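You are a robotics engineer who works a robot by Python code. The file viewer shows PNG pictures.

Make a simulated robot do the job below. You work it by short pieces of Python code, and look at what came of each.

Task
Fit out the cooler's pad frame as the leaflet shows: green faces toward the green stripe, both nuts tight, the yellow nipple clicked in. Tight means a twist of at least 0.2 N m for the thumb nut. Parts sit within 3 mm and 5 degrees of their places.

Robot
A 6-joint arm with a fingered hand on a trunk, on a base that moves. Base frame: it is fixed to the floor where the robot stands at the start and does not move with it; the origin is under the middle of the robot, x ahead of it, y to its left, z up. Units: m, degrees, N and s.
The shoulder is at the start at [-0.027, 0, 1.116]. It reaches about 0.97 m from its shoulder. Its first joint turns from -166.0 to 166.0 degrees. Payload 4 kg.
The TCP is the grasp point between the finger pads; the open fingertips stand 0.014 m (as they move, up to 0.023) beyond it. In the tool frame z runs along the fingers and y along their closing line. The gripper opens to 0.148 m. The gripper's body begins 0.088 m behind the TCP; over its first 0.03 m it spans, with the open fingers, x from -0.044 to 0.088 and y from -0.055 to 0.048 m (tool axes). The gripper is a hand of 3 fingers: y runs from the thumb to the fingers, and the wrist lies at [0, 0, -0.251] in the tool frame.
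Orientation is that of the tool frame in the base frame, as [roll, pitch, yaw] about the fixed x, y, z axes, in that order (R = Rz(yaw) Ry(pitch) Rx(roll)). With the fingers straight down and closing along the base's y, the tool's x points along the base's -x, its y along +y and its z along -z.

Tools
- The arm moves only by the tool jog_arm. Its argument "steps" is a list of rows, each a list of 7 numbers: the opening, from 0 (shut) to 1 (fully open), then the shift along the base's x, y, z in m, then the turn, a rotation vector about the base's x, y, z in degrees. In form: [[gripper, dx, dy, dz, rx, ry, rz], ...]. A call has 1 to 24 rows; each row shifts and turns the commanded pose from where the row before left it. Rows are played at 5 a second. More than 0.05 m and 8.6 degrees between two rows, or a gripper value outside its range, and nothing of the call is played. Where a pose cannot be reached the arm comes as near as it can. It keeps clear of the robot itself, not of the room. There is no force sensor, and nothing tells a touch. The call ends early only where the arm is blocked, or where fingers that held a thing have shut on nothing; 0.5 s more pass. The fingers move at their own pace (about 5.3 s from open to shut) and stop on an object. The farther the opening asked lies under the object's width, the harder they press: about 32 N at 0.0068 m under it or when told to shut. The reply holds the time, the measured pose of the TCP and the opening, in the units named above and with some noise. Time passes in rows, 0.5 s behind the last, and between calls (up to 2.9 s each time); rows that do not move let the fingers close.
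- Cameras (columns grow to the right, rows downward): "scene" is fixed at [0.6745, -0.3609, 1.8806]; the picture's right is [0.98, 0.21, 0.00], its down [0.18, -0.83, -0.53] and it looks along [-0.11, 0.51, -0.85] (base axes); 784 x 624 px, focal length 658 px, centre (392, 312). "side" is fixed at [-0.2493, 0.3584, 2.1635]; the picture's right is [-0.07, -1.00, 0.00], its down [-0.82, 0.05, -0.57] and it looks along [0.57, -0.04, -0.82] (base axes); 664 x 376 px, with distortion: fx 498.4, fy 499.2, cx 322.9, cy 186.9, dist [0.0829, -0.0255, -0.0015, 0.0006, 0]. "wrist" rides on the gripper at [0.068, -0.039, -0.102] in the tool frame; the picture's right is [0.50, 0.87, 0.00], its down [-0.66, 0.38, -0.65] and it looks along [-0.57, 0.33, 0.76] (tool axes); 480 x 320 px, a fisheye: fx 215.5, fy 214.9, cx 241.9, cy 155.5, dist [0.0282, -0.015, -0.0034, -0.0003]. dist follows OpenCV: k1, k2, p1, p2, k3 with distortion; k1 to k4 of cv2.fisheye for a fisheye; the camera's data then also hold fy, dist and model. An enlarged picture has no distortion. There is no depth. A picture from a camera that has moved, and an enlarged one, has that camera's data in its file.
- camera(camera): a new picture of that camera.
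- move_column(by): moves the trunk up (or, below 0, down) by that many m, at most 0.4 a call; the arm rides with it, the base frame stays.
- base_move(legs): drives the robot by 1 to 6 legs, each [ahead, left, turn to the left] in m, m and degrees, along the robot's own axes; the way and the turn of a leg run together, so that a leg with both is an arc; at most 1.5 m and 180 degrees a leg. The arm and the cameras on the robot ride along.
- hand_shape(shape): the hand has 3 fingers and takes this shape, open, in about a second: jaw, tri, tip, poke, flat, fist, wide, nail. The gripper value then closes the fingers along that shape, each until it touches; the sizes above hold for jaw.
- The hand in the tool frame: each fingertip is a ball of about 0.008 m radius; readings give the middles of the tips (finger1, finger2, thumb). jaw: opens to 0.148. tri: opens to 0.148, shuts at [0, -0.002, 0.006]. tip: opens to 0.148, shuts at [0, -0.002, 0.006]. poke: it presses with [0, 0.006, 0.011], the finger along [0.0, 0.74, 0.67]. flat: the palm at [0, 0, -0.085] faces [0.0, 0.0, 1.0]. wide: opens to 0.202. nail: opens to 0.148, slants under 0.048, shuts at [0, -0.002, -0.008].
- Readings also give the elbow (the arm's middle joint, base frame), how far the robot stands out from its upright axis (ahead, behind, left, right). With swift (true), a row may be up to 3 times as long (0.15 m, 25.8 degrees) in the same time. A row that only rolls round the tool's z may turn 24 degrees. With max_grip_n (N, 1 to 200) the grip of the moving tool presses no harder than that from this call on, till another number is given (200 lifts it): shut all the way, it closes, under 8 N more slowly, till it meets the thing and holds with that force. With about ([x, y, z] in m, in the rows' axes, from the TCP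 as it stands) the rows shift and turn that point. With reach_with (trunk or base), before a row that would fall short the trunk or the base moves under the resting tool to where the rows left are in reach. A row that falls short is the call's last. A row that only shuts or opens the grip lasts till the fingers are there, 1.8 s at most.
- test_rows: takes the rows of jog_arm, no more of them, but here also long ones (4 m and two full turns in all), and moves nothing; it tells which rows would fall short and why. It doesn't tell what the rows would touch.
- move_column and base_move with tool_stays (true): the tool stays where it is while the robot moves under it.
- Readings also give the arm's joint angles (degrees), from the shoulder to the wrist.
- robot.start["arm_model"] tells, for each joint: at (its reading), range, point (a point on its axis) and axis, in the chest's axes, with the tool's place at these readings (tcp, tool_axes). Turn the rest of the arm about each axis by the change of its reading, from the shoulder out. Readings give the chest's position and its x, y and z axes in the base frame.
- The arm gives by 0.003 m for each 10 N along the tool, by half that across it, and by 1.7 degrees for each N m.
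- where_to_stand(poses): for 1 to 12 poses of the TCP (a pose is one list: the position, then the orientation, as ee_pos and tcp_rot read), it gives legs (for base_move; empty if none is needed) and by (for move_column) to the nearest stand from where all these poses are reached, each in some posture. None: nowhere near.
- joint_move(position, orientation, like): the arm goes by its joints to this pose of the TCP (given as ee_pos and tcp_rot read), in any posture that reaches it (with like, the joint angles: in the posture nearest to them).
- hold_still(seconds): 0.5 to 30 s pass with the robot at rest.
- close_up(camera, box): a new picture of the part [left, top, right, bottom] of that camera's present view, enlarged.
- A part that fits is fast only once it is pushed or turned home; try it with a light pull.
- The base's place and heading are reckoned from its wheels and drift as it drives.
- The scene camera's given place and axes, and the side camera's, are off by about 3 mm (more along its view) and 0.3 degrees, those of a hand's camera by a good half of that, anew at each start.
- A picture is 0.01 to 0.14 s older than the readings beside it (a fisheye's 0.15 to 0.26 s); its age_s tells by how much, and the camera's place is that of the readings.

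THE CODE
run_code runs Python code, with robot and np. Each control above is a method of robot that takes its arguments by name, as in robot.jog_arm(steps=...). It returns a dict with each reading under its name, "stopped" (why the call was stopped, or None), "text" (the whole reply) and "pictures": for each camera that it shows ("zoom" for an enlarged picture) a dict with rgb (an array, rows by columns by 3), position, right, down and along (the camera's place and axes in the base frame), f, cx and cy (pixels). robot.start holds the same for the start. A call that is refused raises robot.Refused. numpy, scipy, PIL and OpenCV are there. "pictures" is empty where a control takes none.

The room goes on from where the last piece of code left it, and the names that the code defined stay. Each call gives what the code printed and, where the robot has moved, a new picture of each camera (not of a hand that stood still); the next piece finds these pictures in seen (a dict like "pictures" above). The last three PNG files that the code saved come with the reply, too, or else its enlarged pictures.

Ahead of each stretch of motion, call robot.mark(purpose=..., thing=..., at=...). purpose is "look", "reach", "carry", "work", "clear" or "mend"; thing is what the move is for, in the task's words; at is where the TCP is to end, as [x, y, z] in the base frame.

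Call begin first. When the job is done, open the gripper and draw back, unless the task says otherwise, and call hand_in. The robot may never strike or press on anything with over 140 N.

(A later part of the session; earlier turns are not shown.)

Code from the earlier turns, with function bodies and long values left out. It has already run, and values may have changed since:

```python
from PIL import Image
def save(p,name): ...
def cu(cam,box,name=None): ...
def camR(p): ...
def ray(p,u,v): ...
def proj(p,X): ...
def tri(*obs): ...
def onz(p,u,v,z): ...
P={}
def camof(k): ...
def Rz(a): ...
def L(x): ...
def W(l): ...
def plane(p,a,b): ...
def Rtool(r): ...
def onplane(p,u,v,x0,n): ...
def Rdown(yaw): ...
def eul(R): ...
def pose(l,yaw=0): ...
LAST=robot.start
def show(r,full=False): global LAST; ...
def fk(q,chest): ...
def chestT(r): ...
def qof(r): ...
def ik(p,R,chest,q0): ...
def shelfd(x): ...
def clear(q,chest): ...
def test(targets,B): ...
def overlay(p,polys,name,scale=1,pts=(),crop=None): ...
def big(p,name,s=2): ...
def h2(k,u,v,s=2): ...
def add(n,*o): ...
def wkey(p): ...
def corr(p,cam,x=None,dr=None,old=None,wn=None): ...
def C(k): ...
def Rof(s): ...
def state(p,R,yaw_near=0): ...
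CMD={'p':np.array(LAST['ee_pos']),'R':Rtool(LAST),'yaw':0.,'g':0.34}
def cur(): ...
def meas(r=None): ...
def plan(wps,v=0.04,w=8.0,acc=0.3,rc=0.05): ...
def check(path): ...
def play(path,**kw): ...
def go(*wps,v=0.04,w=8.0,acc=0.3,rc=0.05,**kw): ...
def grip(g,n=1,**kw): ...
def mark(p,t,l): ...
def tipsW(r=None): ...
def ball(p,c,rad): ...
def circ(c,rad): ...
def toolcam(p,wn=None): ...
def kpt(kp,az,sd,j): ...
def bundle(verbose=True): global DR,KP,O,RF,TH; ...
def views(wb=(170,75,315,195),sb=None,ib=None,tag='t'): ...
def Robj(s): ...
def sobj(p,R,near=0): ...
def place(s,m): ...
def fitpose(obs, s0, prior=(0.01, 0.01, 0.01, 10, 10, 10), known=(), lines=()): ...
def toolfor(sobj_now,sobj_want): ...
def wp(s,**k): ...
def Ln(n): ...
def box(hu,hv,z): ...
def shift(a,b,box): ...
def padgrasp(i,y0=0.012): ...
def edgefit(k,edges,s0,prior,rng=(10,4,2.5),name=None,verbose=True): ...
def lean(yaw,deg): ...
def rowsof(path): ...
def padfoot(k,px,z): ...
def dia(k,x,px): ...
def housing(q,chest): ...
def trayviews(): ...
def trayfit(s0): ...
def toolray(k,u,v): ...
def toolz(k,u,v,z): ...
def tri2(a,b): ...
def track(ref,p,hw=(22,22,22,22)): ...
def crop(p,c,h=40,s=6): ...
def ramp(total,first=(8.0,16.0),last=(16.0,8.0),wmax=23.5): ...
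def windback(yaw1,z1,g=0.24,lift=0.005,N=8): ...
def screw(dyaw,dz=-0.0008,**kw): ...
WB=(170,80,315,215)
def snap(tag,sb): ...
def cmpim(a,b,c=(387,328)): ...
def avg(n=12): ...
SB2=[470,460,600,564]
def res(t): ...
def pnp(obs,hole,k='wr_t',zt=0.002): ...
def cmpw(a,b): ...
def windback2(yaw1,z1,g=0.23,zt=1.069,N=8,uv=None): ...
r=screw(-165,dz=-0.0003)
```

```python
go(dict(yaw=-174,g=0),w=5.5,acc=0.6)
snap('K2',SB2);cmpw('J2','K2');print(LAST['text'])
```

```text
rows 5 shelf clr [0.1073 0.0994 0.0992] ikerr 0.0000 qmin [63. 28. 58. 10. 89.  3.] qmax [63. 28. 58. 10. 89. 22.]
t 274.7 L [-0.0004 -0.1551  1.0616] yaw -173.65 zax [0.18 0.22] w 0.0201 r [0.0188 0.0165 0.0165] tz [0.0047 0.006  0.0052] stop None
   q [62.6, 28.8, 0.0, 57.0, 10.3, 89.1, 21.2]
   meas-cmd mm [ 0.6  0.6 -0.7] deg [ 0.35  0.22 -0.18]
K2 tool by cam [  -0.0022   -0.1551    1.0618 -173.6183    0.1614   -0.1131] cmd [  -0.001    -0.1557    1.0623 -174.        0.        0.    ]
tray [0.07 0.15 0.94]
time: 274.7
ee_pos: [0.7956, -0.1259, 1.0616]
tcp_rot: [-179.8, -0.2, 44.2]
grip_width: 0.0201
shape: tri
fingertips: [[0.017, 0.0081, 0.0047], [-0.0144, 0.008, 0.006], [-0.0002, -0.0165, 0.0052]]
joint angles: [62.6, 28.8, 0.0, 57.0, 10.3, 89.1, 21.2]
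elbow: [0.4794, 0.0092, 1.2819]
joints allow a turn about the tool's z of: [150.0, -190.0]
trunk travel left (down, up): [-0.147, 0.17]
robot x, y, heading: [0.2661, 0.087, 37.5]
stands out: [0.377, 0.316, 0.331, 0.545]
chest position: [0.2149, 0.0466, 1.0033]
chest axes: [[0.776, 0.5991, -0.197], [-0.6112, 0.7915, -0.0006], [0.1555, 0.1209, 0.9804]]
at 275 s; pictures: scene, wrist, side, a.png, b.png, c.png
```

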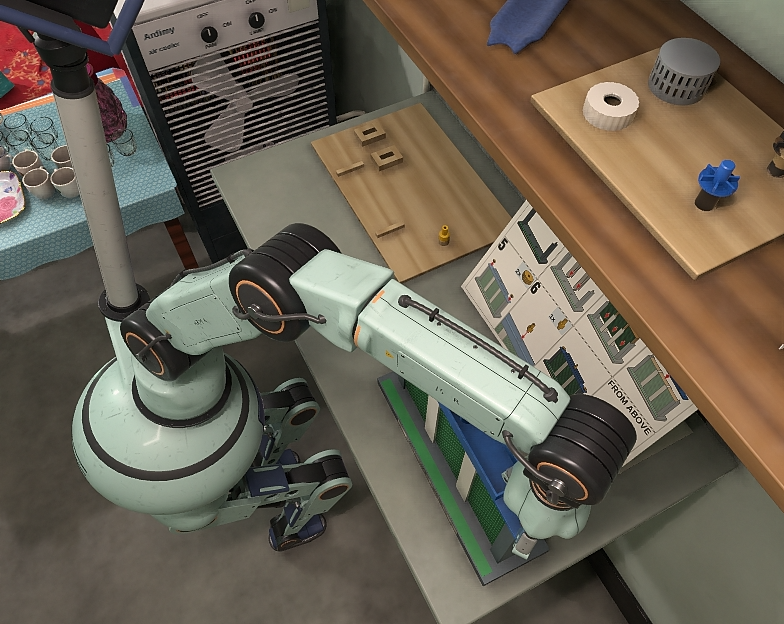

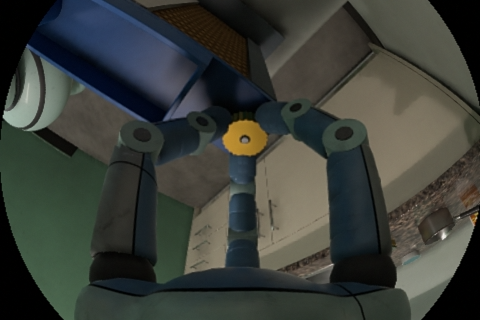

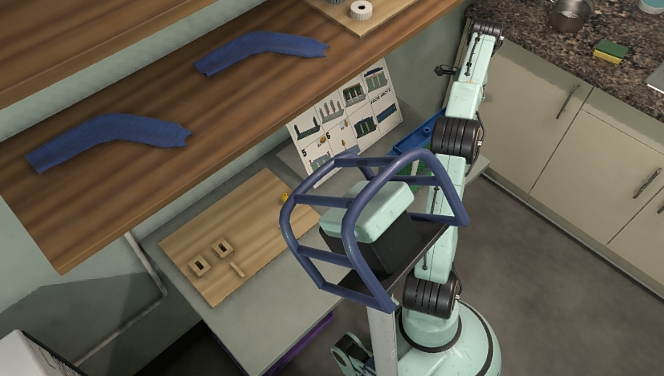

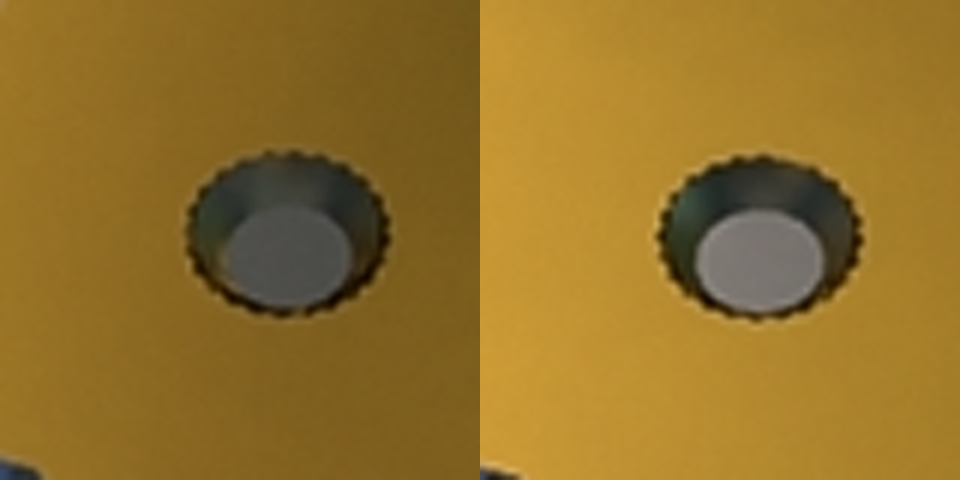

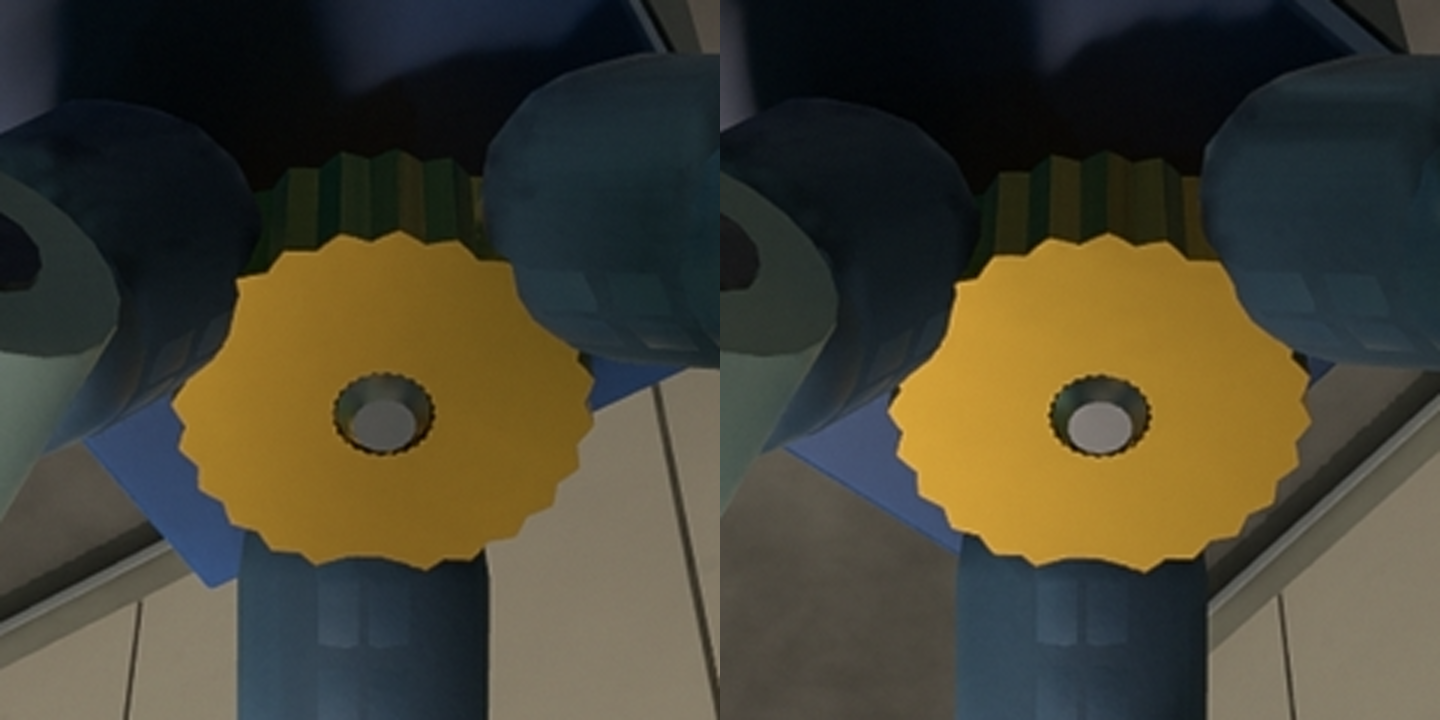

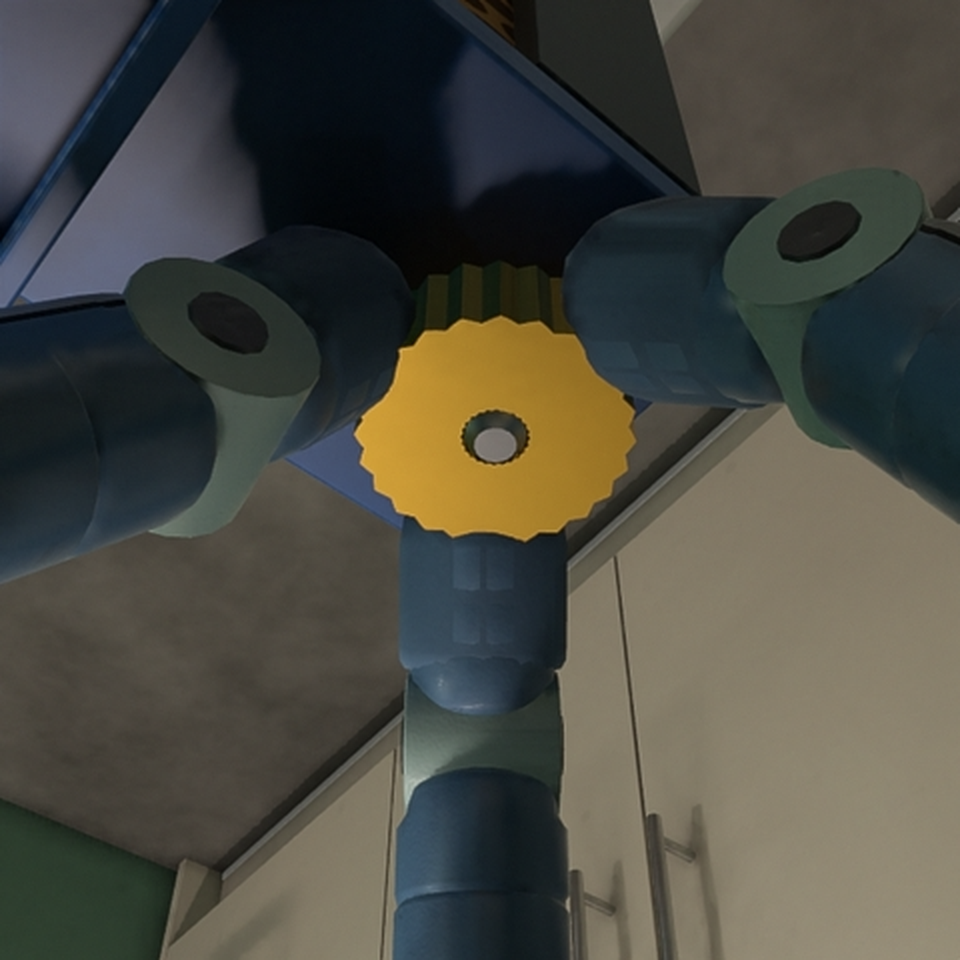

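```python
go(dict(yaw=-192,g=0),w=5.5,acc=0.6)
snap('L2',SB2);cmpw('K2','L2');print(LAST['text'])
```

```text
rows 5 shelf clr [0.1073 0.0994 0.0992] ikerr 0.0000 qmin [63. 29. 57. 10. 89. 24.] qmax [63. 29. 57. 10. 89. 40.]
t 276.0 L [-0.0001 -0.1547  1.0615] yaw 168.45 zax [-0.02  0.41] w 0.0201 r [0.0195 0.0189 0.0165] tz [0.0048 0.0062 0.0052] stop None
   q [62.4, 28.9, 0.0, 56.8, 10.1, 89.4, 39.3]
   meas-cmd mm [ 0.9  1.  -0.8] deg [0.45 0.41 0.02]
L2 tool by cam [  -0.002    -0.1555    1.0625 -191.5741    0.2653    0.1663] cmd [  -0.001    -0.1557    1.0623 -192.        0.        0.    ]
tray [0.08 0.16 0.94]
time: 276.0
ee_pos: [0.7956, -0.1254, 1.0615]
tcp_rot: [-179.6, 0.1, 26.3]
grip_width: 0.0201
shape: tri
fingertips: [[0.0181, 0.0072, 0.0048], [-0.0158, 0.0103, 0.0062], [-0.0002, -0.0165, 0.0052]]
joint angles: [62.4, 28.9, 0.0, 56.8, 10.1, 89.4, 39.3]
elbow: [0.4771, 0.014, 1.2819]
joints allow a turn about the tool's z of: [130.0, -210.0]
trunk travel left (down, up): [-0.147, 0.17]
robot x, y, heading: [0.2662, 0.087, 37.5]
stands out: [0.39, 0.316, 0.331, 0.545]
chest position: [0.2153, 0.0467, 1.0033]
chest axes: [[0.776, 0.5991, -0.1973], [-0.6112, 0.7915, -0.0005], [0.1559, 0.121, 0.9803]]
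at 276 s; pictures: scene, wrist, side, a.png, b.png, c.png
```

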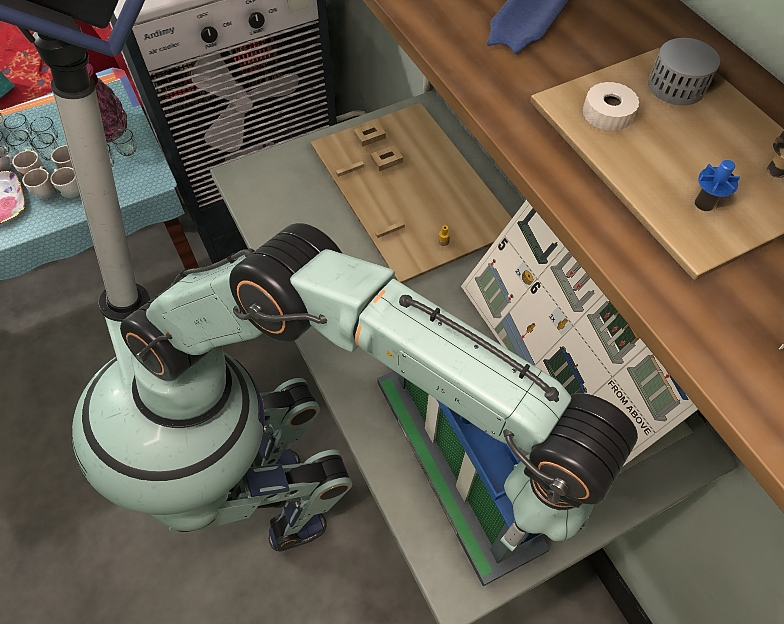

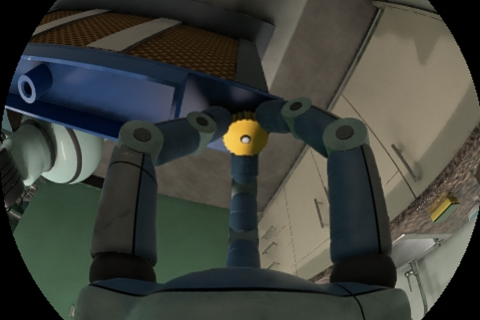

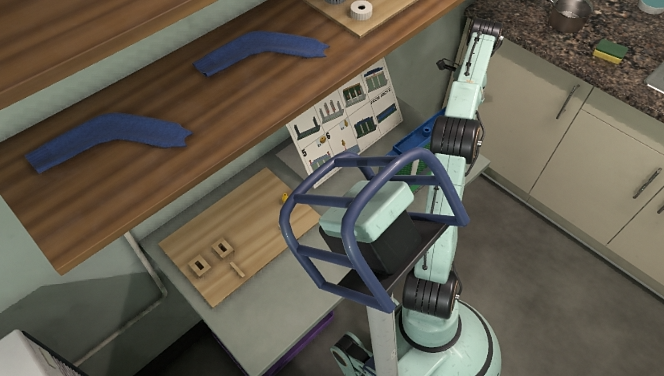

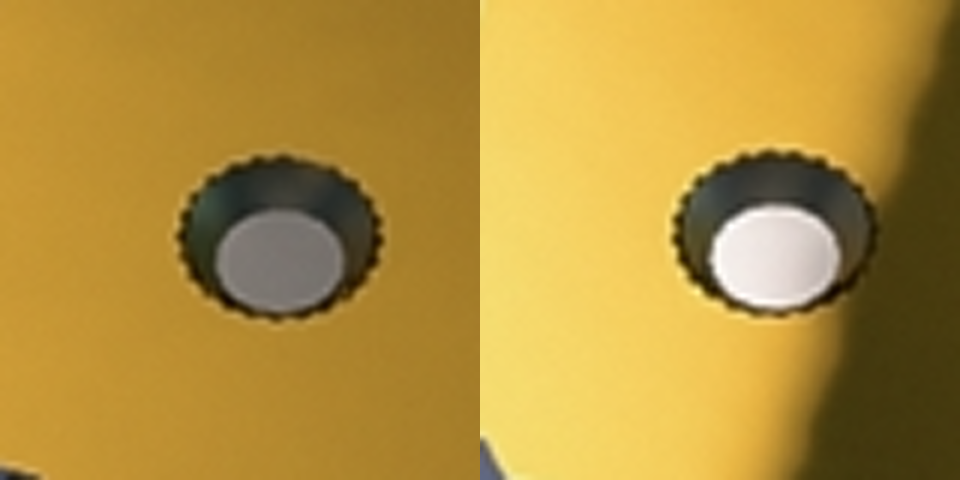

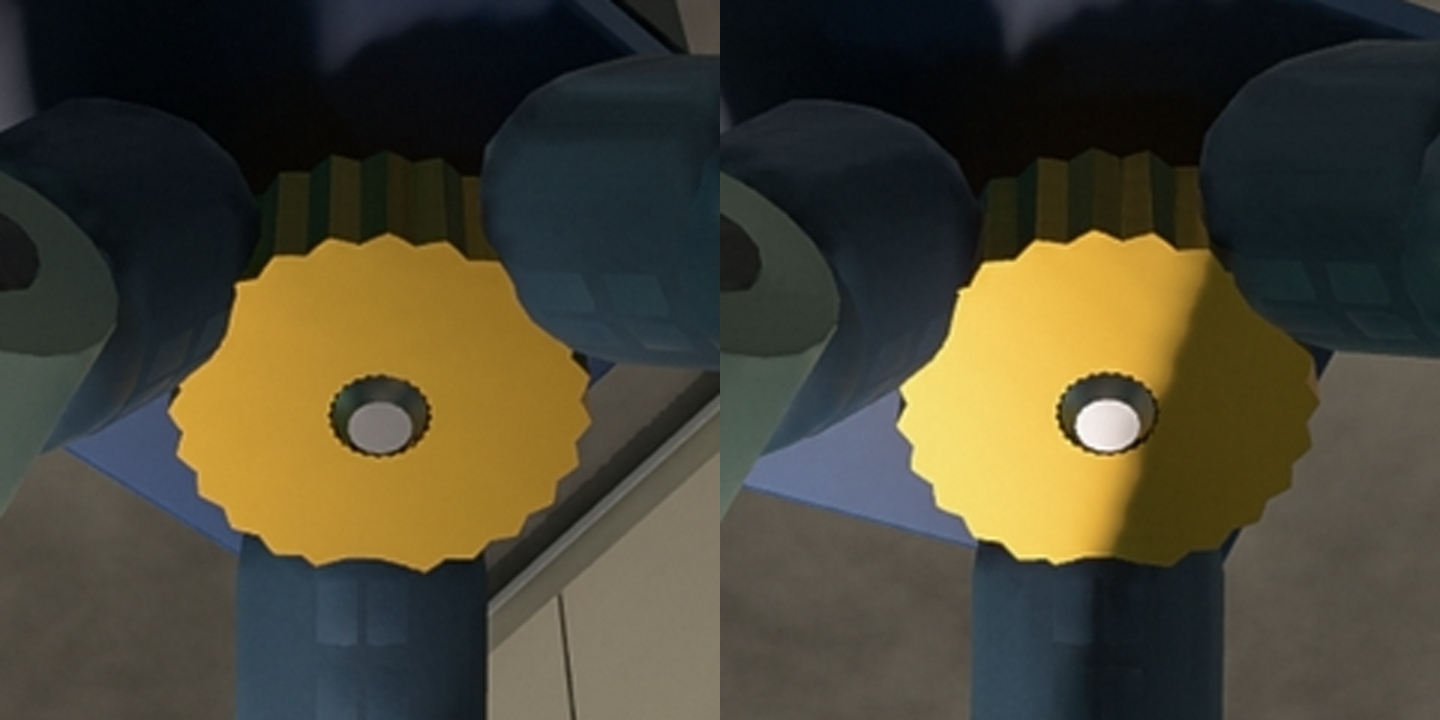

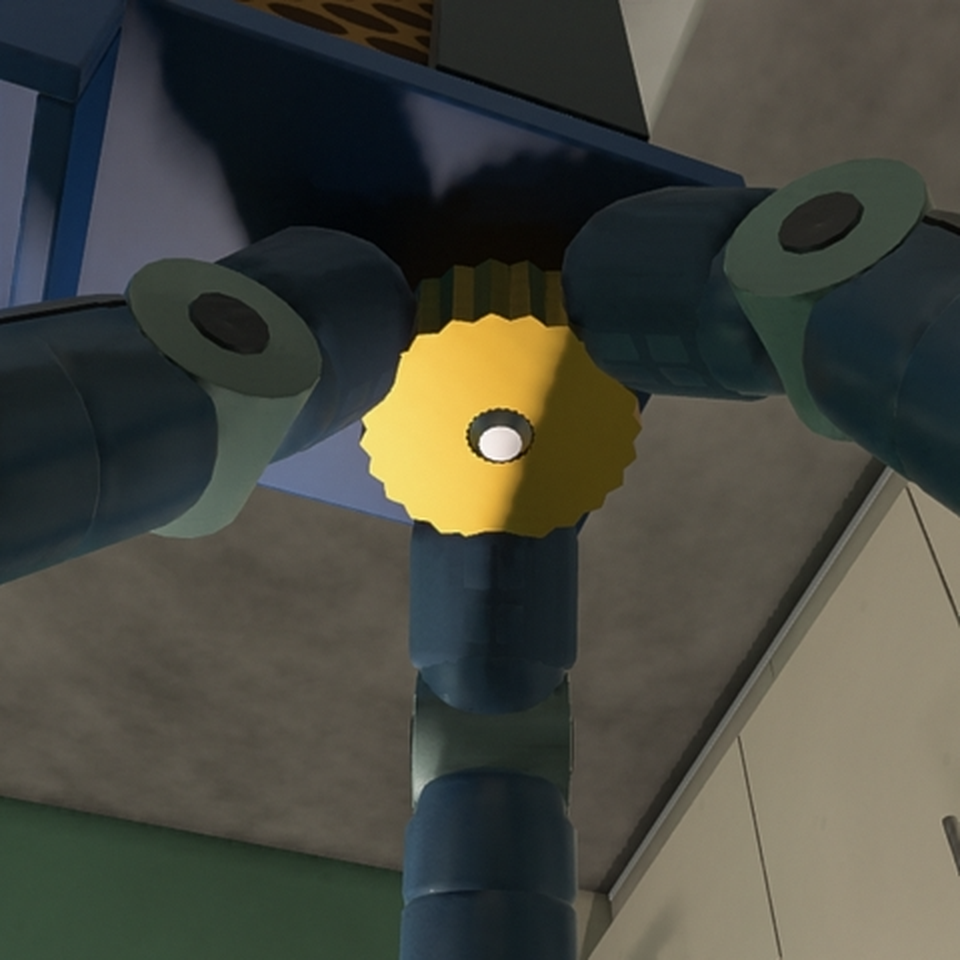

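```python
go(dict(yaw=-204,g=0),w=5.5,acc=0.6)
snap('M2',SB2);print(LAST['joint angles'] if 'joint angles' in LAST else '')
P['fw1']=cu('wrist',[260,10,460,110]);P['fw1b']=cu('wrist',[20,10,220,110])
mark('clear','second thumb nut',[-0.001,-0.156,1.098])
grip(0.195)
snap('N2',SB2)
P['fw2']=cu('wrist',[260,10,460,110]);P['fw2b']=cu('wrist',[20,10,220,110])
cmpw('L2','M2')
Image.fromarray(np.hstack([crop(P['wM2'],(241,200),120,3),crop(P['wN2'],(241,200),120,3)])).save('a.png')
Image.fromarray(np.vstack([np.hstack([P['fw1b']['rgb'],P['fw1']['rgb']]),np.hstack([P['fw2b']['rgb'],P['fw2']['rgb']])])).save('c.png')
```

```text
rows 3 shelf clr [0.1073 0.0994 0.0992] ikerr 0.0000 qmin [63. 29. 57. 10. 89. 43.] qmax [63. 29. 57. 10. 89. 51.]
t 276.9 L [-0.0005 -0.1536  1.0626] yaw 156.85 zax [0.3 0.2] w 0.0203 r [0.0195 0.0189 0.0165] tz [0.0048 0.0062 0.0052] stop None
   q [62.5, 28.7, 0.0, 57.2, 10.4, 89.0, 50.9]
   meas-cmd mm [0.5 2.1 0.3] deg [ 0.85  0.2  -0.3 ]
M2 tool by cam [  -0.0019   -0.1546    1.0615 -203.3628    0.2342   -0.1933] cmd [  -0.001    -0.1557    1.0623 -204.        0.        0.    ]
[62.5, 28.7, 0.0, 57.2, 10.4, 89.0, 50.9]
t 277.9 L [ 0.0009 -0.1565  1.0634] yaw 155.95 zax [0.36 0.06] w 0.0275 r [0.022  0.0219 0.0205] tz [0.0061 0.007  0.0056] stop None
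   q [62.6, 28.8, 0.0, 56.9, 10.3, 88.9, 51.6]
   meas-cmd mm [ 1.9 -0.8  1.1] deg [-0.05  0.06 -0.36]
N2 tool by cam [  -0.0016   -0.1565    1.0624 -204.0148    0.0207   -0.1581] cmd [  -0.001    -0.1557    1.0623 -204.        0.        0.    ]
tray [0.08 0.18 0.94]
at 278 s; pictures: scene, wrist, side, b.png, a.png, c.png
```

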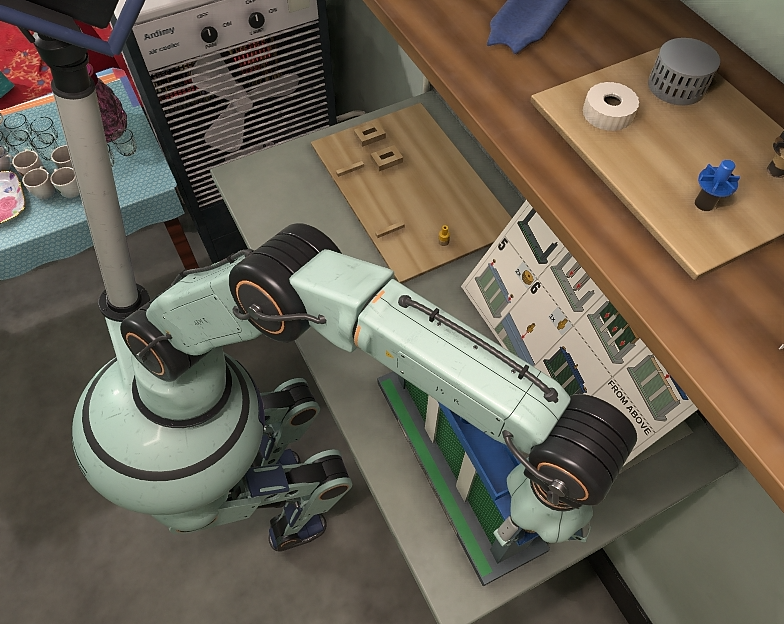

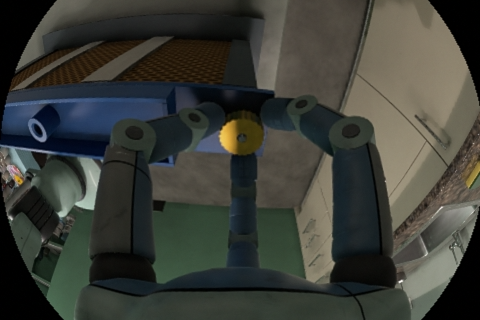

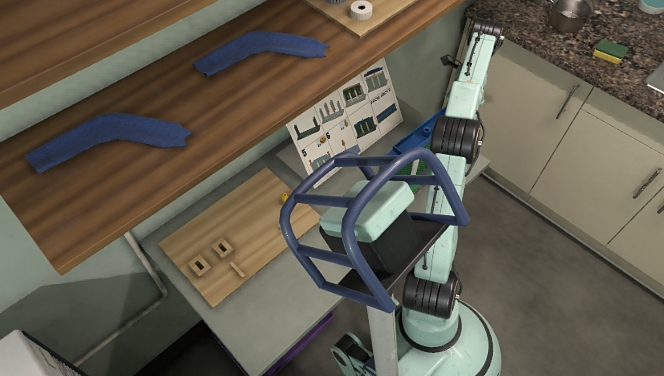

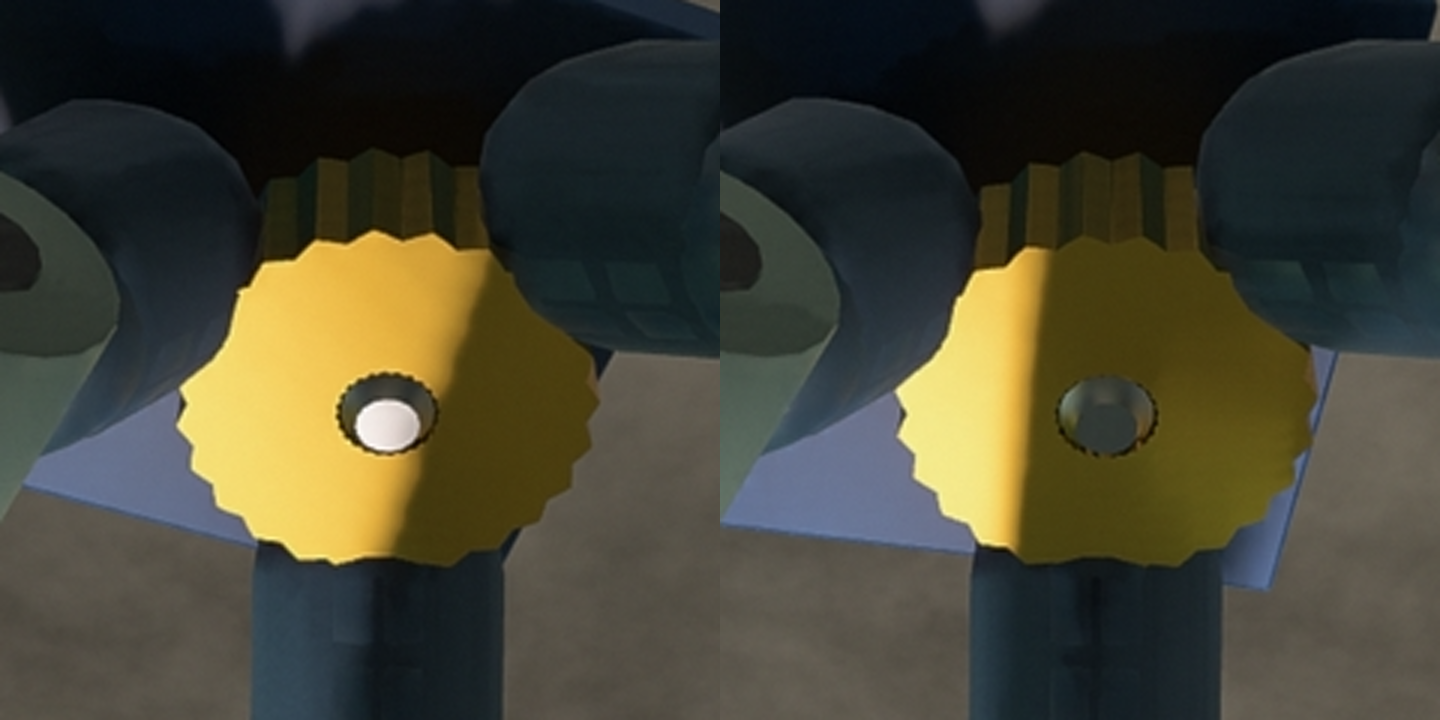

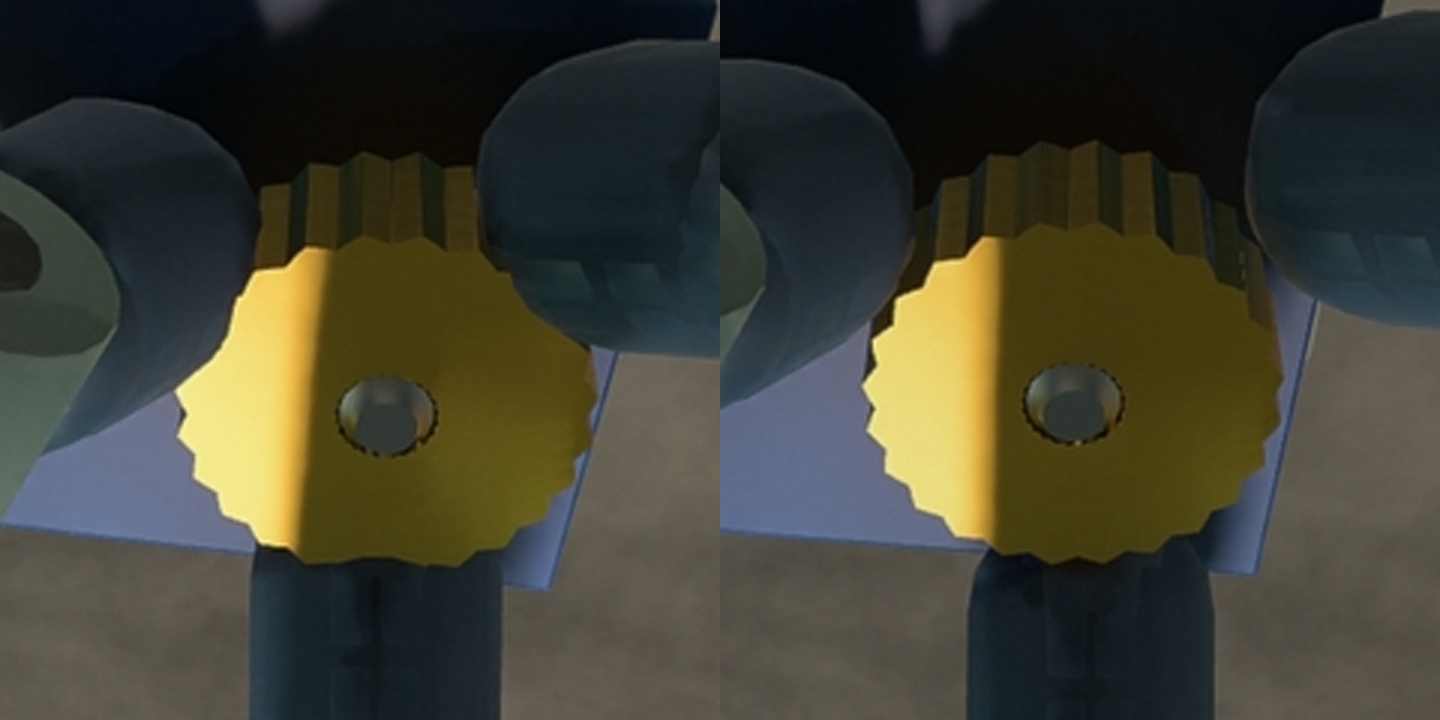

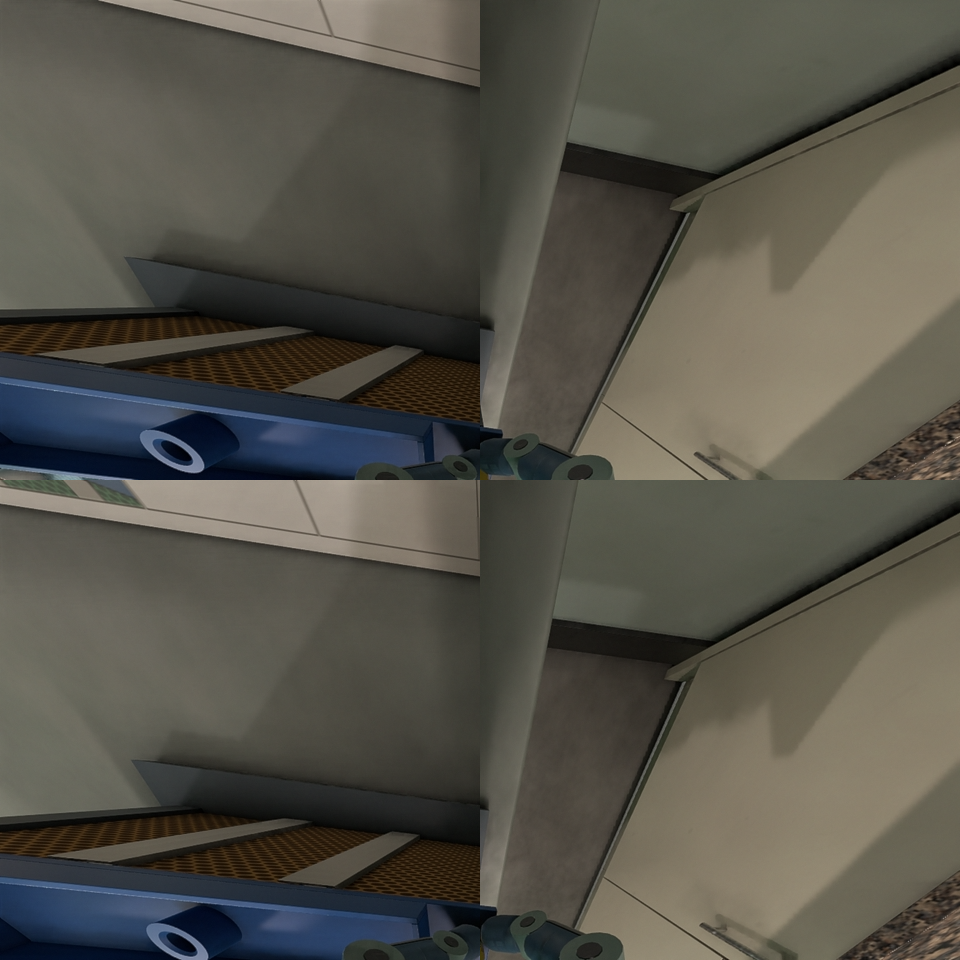

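```python
P['sc_np']=cu('scene',[385,185,515,289],'b.png')
P['si_np']=cu('side',[230,165,340,227]);big(P['si_np'],'c.png')
P['sc_lf']=cu('scene',[470,270,600,374],'a.png')
path=plan([dict(z=1.099,g=0.22),dict(l=[-0.008,0.24,1.099],yaw=-207,g=0.25),dict(l=[0.02,0.37,1.05],yaw=-209),dict(l=[0.1851,0.3955,0.975]),dict(z=0.928)],v=0.045,acc=0.25,rc=[0.014,0.05,0.06,0.03])
m,em,qs=check(path);hs=min(housing(q,chestT(LAST)) for q in qs);print(hs)
print(np.round(path,3))
```

```text
rows 21 shelf clr [0.0853 0.0751 0.0749] ikerr 0.0000 qmin [ -8. -19.  52.  -2.  60.  52.] qmax [ 63.  29. 113.  10.  94. 127.]
0.025565911952893483
[[  -0.001   -0.156    1.073 -204.       0.       0.       0.202]
 [  -0.001   -0.153    1.094 -204.019    0.       0.       0.217]
 [  -0.002   -0.122    1.099 -204.255    0.       0.       0.223]
 [  -0.002   -0.079    1.099 -204.583    0.       0.       0.226]
 [  -0.003   -0.035    1.099 -204.912    0.       0.       0.229]
 [  -0.004    0.008    1.099 -205.24     0.       0.       0.232]
 [  -0.005    0.051    1.099 -205.569    0.       0.       0.236]
 [  -0.005    0.095    1.099 -205.898    0.       0.       0.239]
 [  -0.006    0.138    1.099 -206.226    0.       0.       0.242]
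 [  -0.007    0.181    1.099 -206.555    0.       0.       0.246]
 [  -0.006    0.225    1.097 -206.927    0.       0.       0.248]
 [  -0.002    0.267    1.088 -207.427    0.       0.       0.25 ]
 [   0.006    0.307    1.074 -208.027    0.       0.       0.25 ]
 [   0.02     0.344    1.058 -208.594    0.       0.       0.25 ]
 [   0.048    0.37     1.038 -208.937    0.       0.       0.25 ]
 [   0.086    0.38     1.02  -209.       0.       0.       0.25 ]
 [   0.125    0.386    1.002 -209.       0.       0.       0.25 ]
 [   0.164    0.392    0.984 -209.       0.       0.       0.25 ]
 [   0.184    0.395    0.96  -209.       0.       0.       0.25 ]
 [   0.185    0.396    0.939 -209.       0.       0.       0.25 ]
 [   0.185    0.396    0.928 -209.       0.       0.       0.25 ]]
at 278 s; pictures: b.png, c.png, a.png
```

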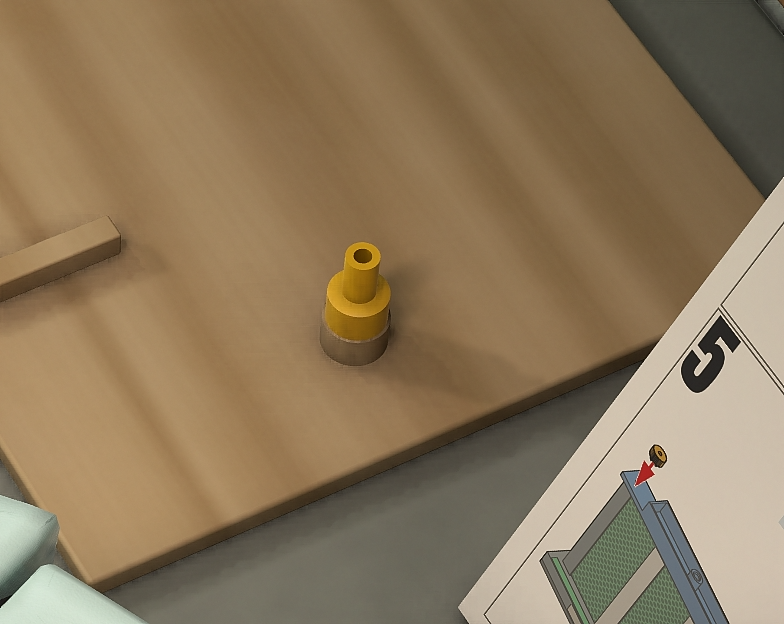

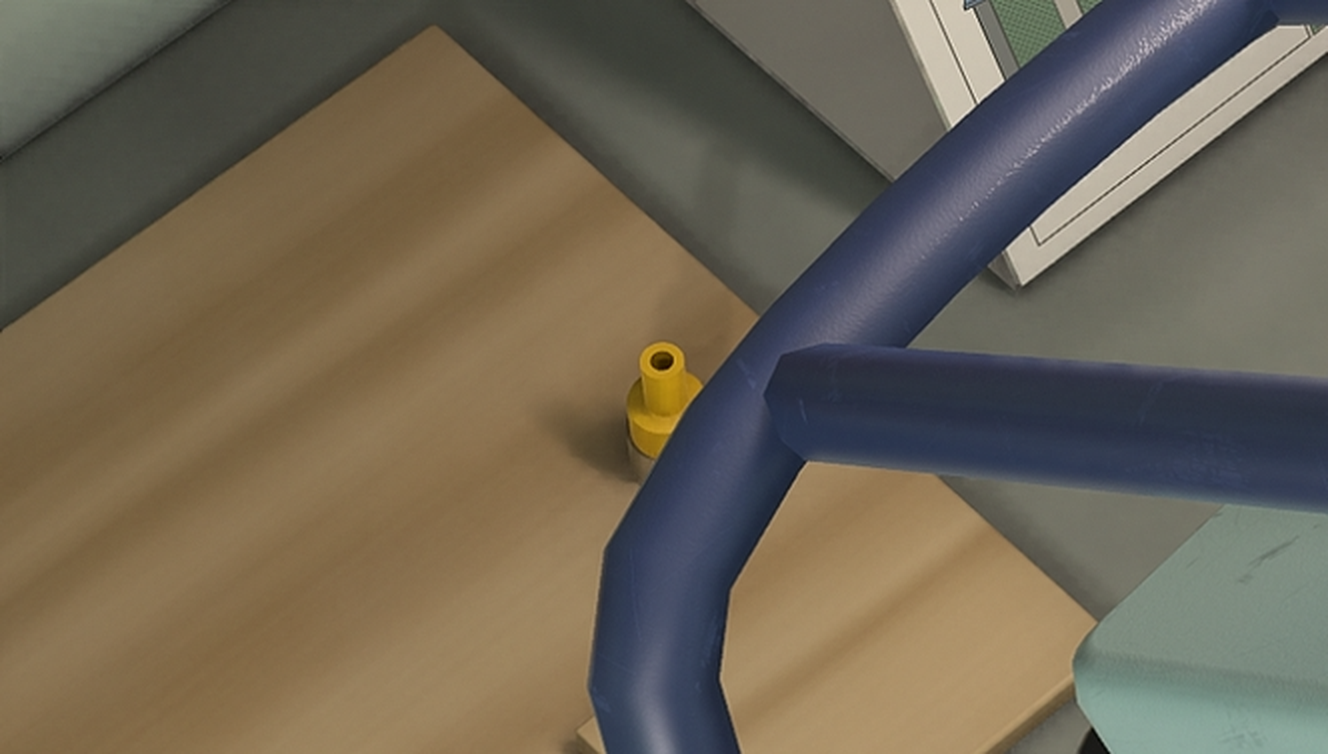

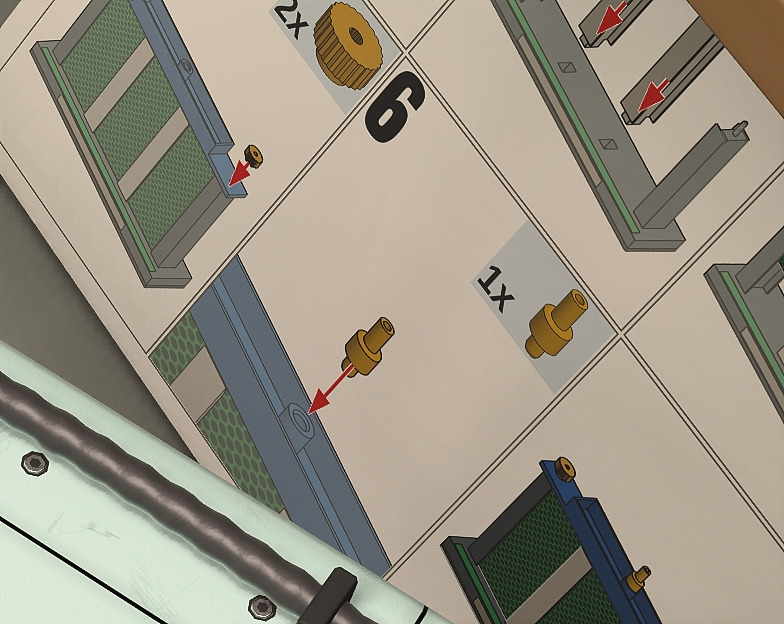

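```python
print(tri2(('sc_np',362.5,256),h2('si_np',662,360)))
mark('reach','yellow nipple',[0.1858,0.3936,0.894])
play(path)
views(WB,[385,185,515,289],None)
P['sc_b0']=cu('scene',[405,355,535,459],'c.png');P['si_b0']=cu('side',[372,95,482,157]);P['sO2']=cu('scene',SB2)
nl=np.array([0.1858,0.3936,0.9106])
overlay(C('sc_np'),[(circ(nl,0.0055),'red'),(circ(nl-[0,0,0.018],0.01),'red'),(circ(nl-[0,0,0.030],0.01),'red'),(circ([nl[0],nl[1],0.869],0.011),'lime')],'b.png',scale=4,crop=(1150,900,1750,1550))
```

```text
(array([0.1859, 0.3935, 0.9105]), array([0.0002, 0.0002]))
t 282.5 L [0.186  0.3956 0.9267] yaw 150.75 zax [0.18 0.13] w 0.036 r [0.0266 0.0268 0.0262] tz [0.0069 0.0063 0.0063] stop None
   q [-7.2, 14.0, 0.0, 94.9, -1.5, 59.7, 126.8]
   meas-cmd mm [ 0.9  0.1 -1.3] deg [-0.25  0.13 -0.18]
tool by cam [   0.1856    0.3947    0.927  -209.1189    0.0434   -0.1009] cmd [   0.1851    0.3955    0.928  -209.        0.        0.    ]
at 283 s; pictures: scene, wrist, side, a.png, c.png, b.png
```

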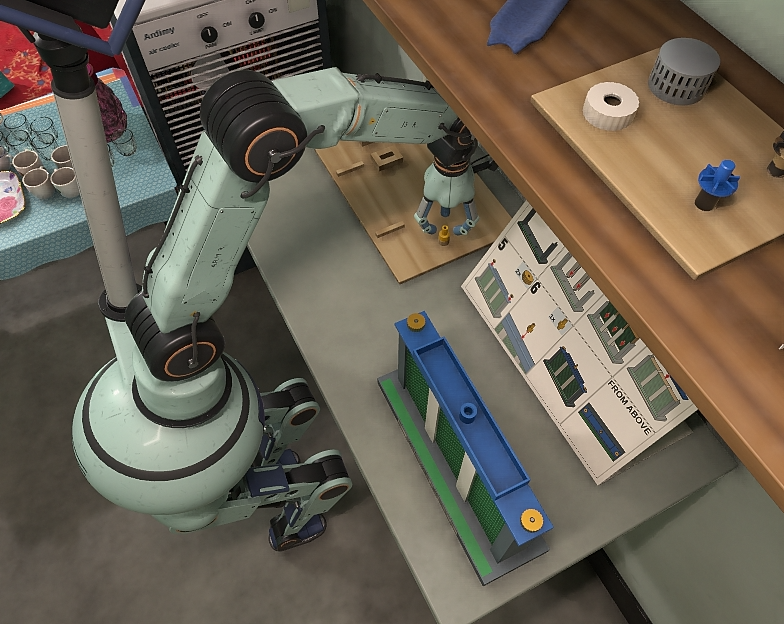

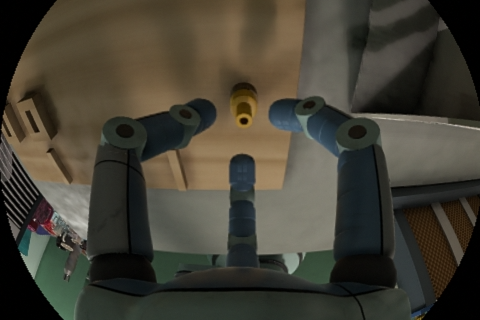

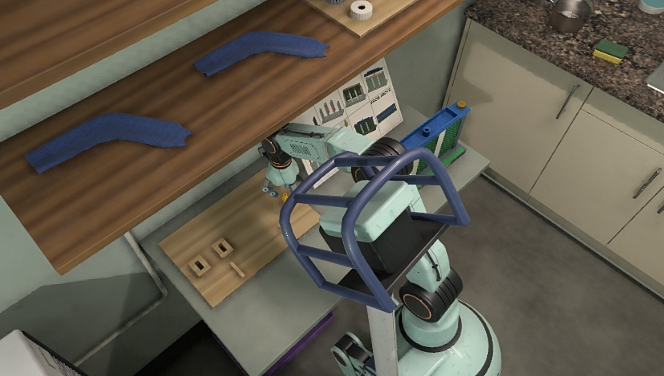

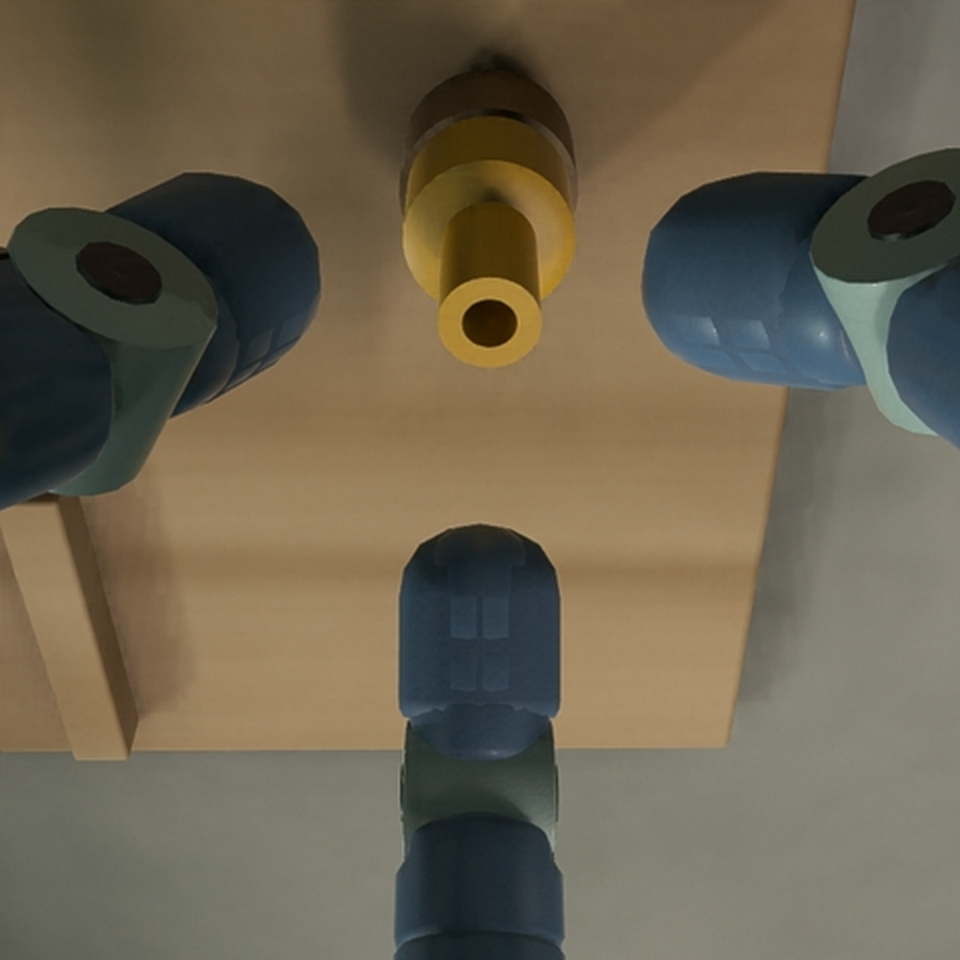

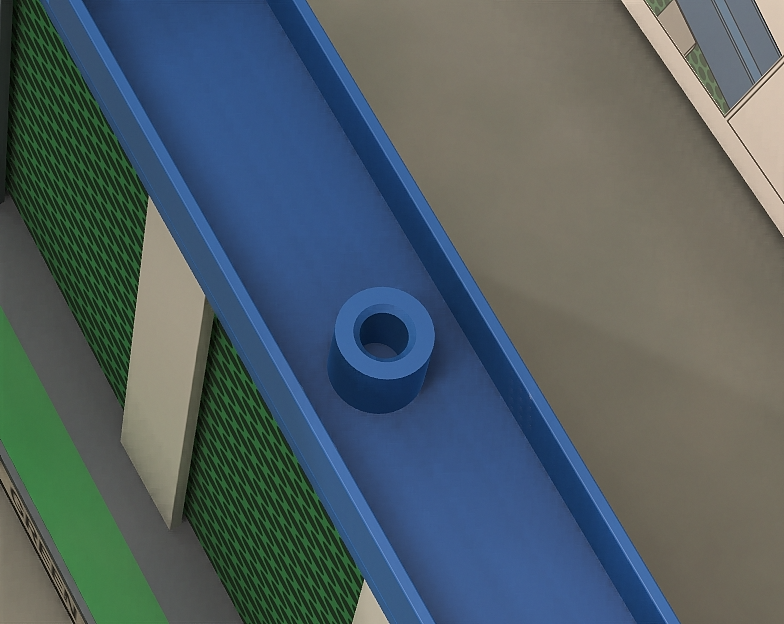

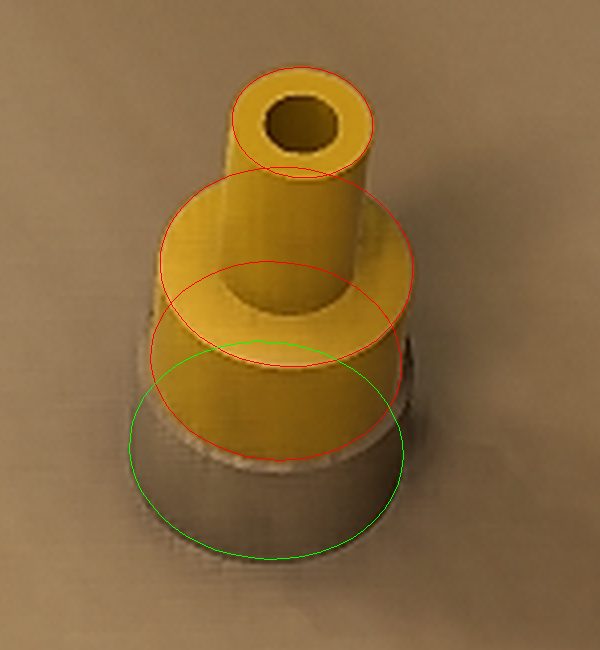

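```python
for z in (0.015,0.0165,0.018,0.020):
    a=toolz(*h2('wr_t',438,323),z);b=toolz(*h2('wr_t',542,323),z);c=toolz(*h2('wr_t',403,236),z+0.018);d=toolz(*h2('wr_t',576,236),z+0.018)
    print(z,toolz(*h2('wr_t',490,323),z),np.linalg.norm(a-b),np.linalg.norm(c-d))
print('by wrist',L(onz(C('wr_t'),*h2('',490,323)[1:],0.9106)))
d=toolz(*h2('wr_t',490,323),0.017);print('L offset',L(CMD['p']+CMD['R']@d)-cur()[:3])
big(P['si_b0'],'c.png');Image.fromarray(P['sc_t']['rgb']).save('b.png')
pt,Rt=toolcam(P['wr_t'])
overlay(C('sc_t'),[(circ(L(pt+Rt@np.array(t)),0.008),'red') for t in LAST['fingertips']],'b.png')
Image.fromarray(P['sO2']['rgb']).save('a.png')
```

```text
0.015 [ 0.0044 -0.0015  0.015 ] 0.010571925807432084 0.01935304233523395
0.0165 [ 0.0036 -0.001   0.0165] 0.010708642572337952 0.019569695722540862
0.018 [ 0.0028 -0.0006  0.018 ] 0.010845359337243825 0.019786349109847775
0.02 [0.0017 0.0001 0.02  ] 0.011027648357118319 0.020075220292923662
by wrist [0.1894 0.3939 0.9106]
L offset [ 0.0033 -0.0008 -0.017 ]
at 283 s; pictures: c.png, b.png, a.png
```

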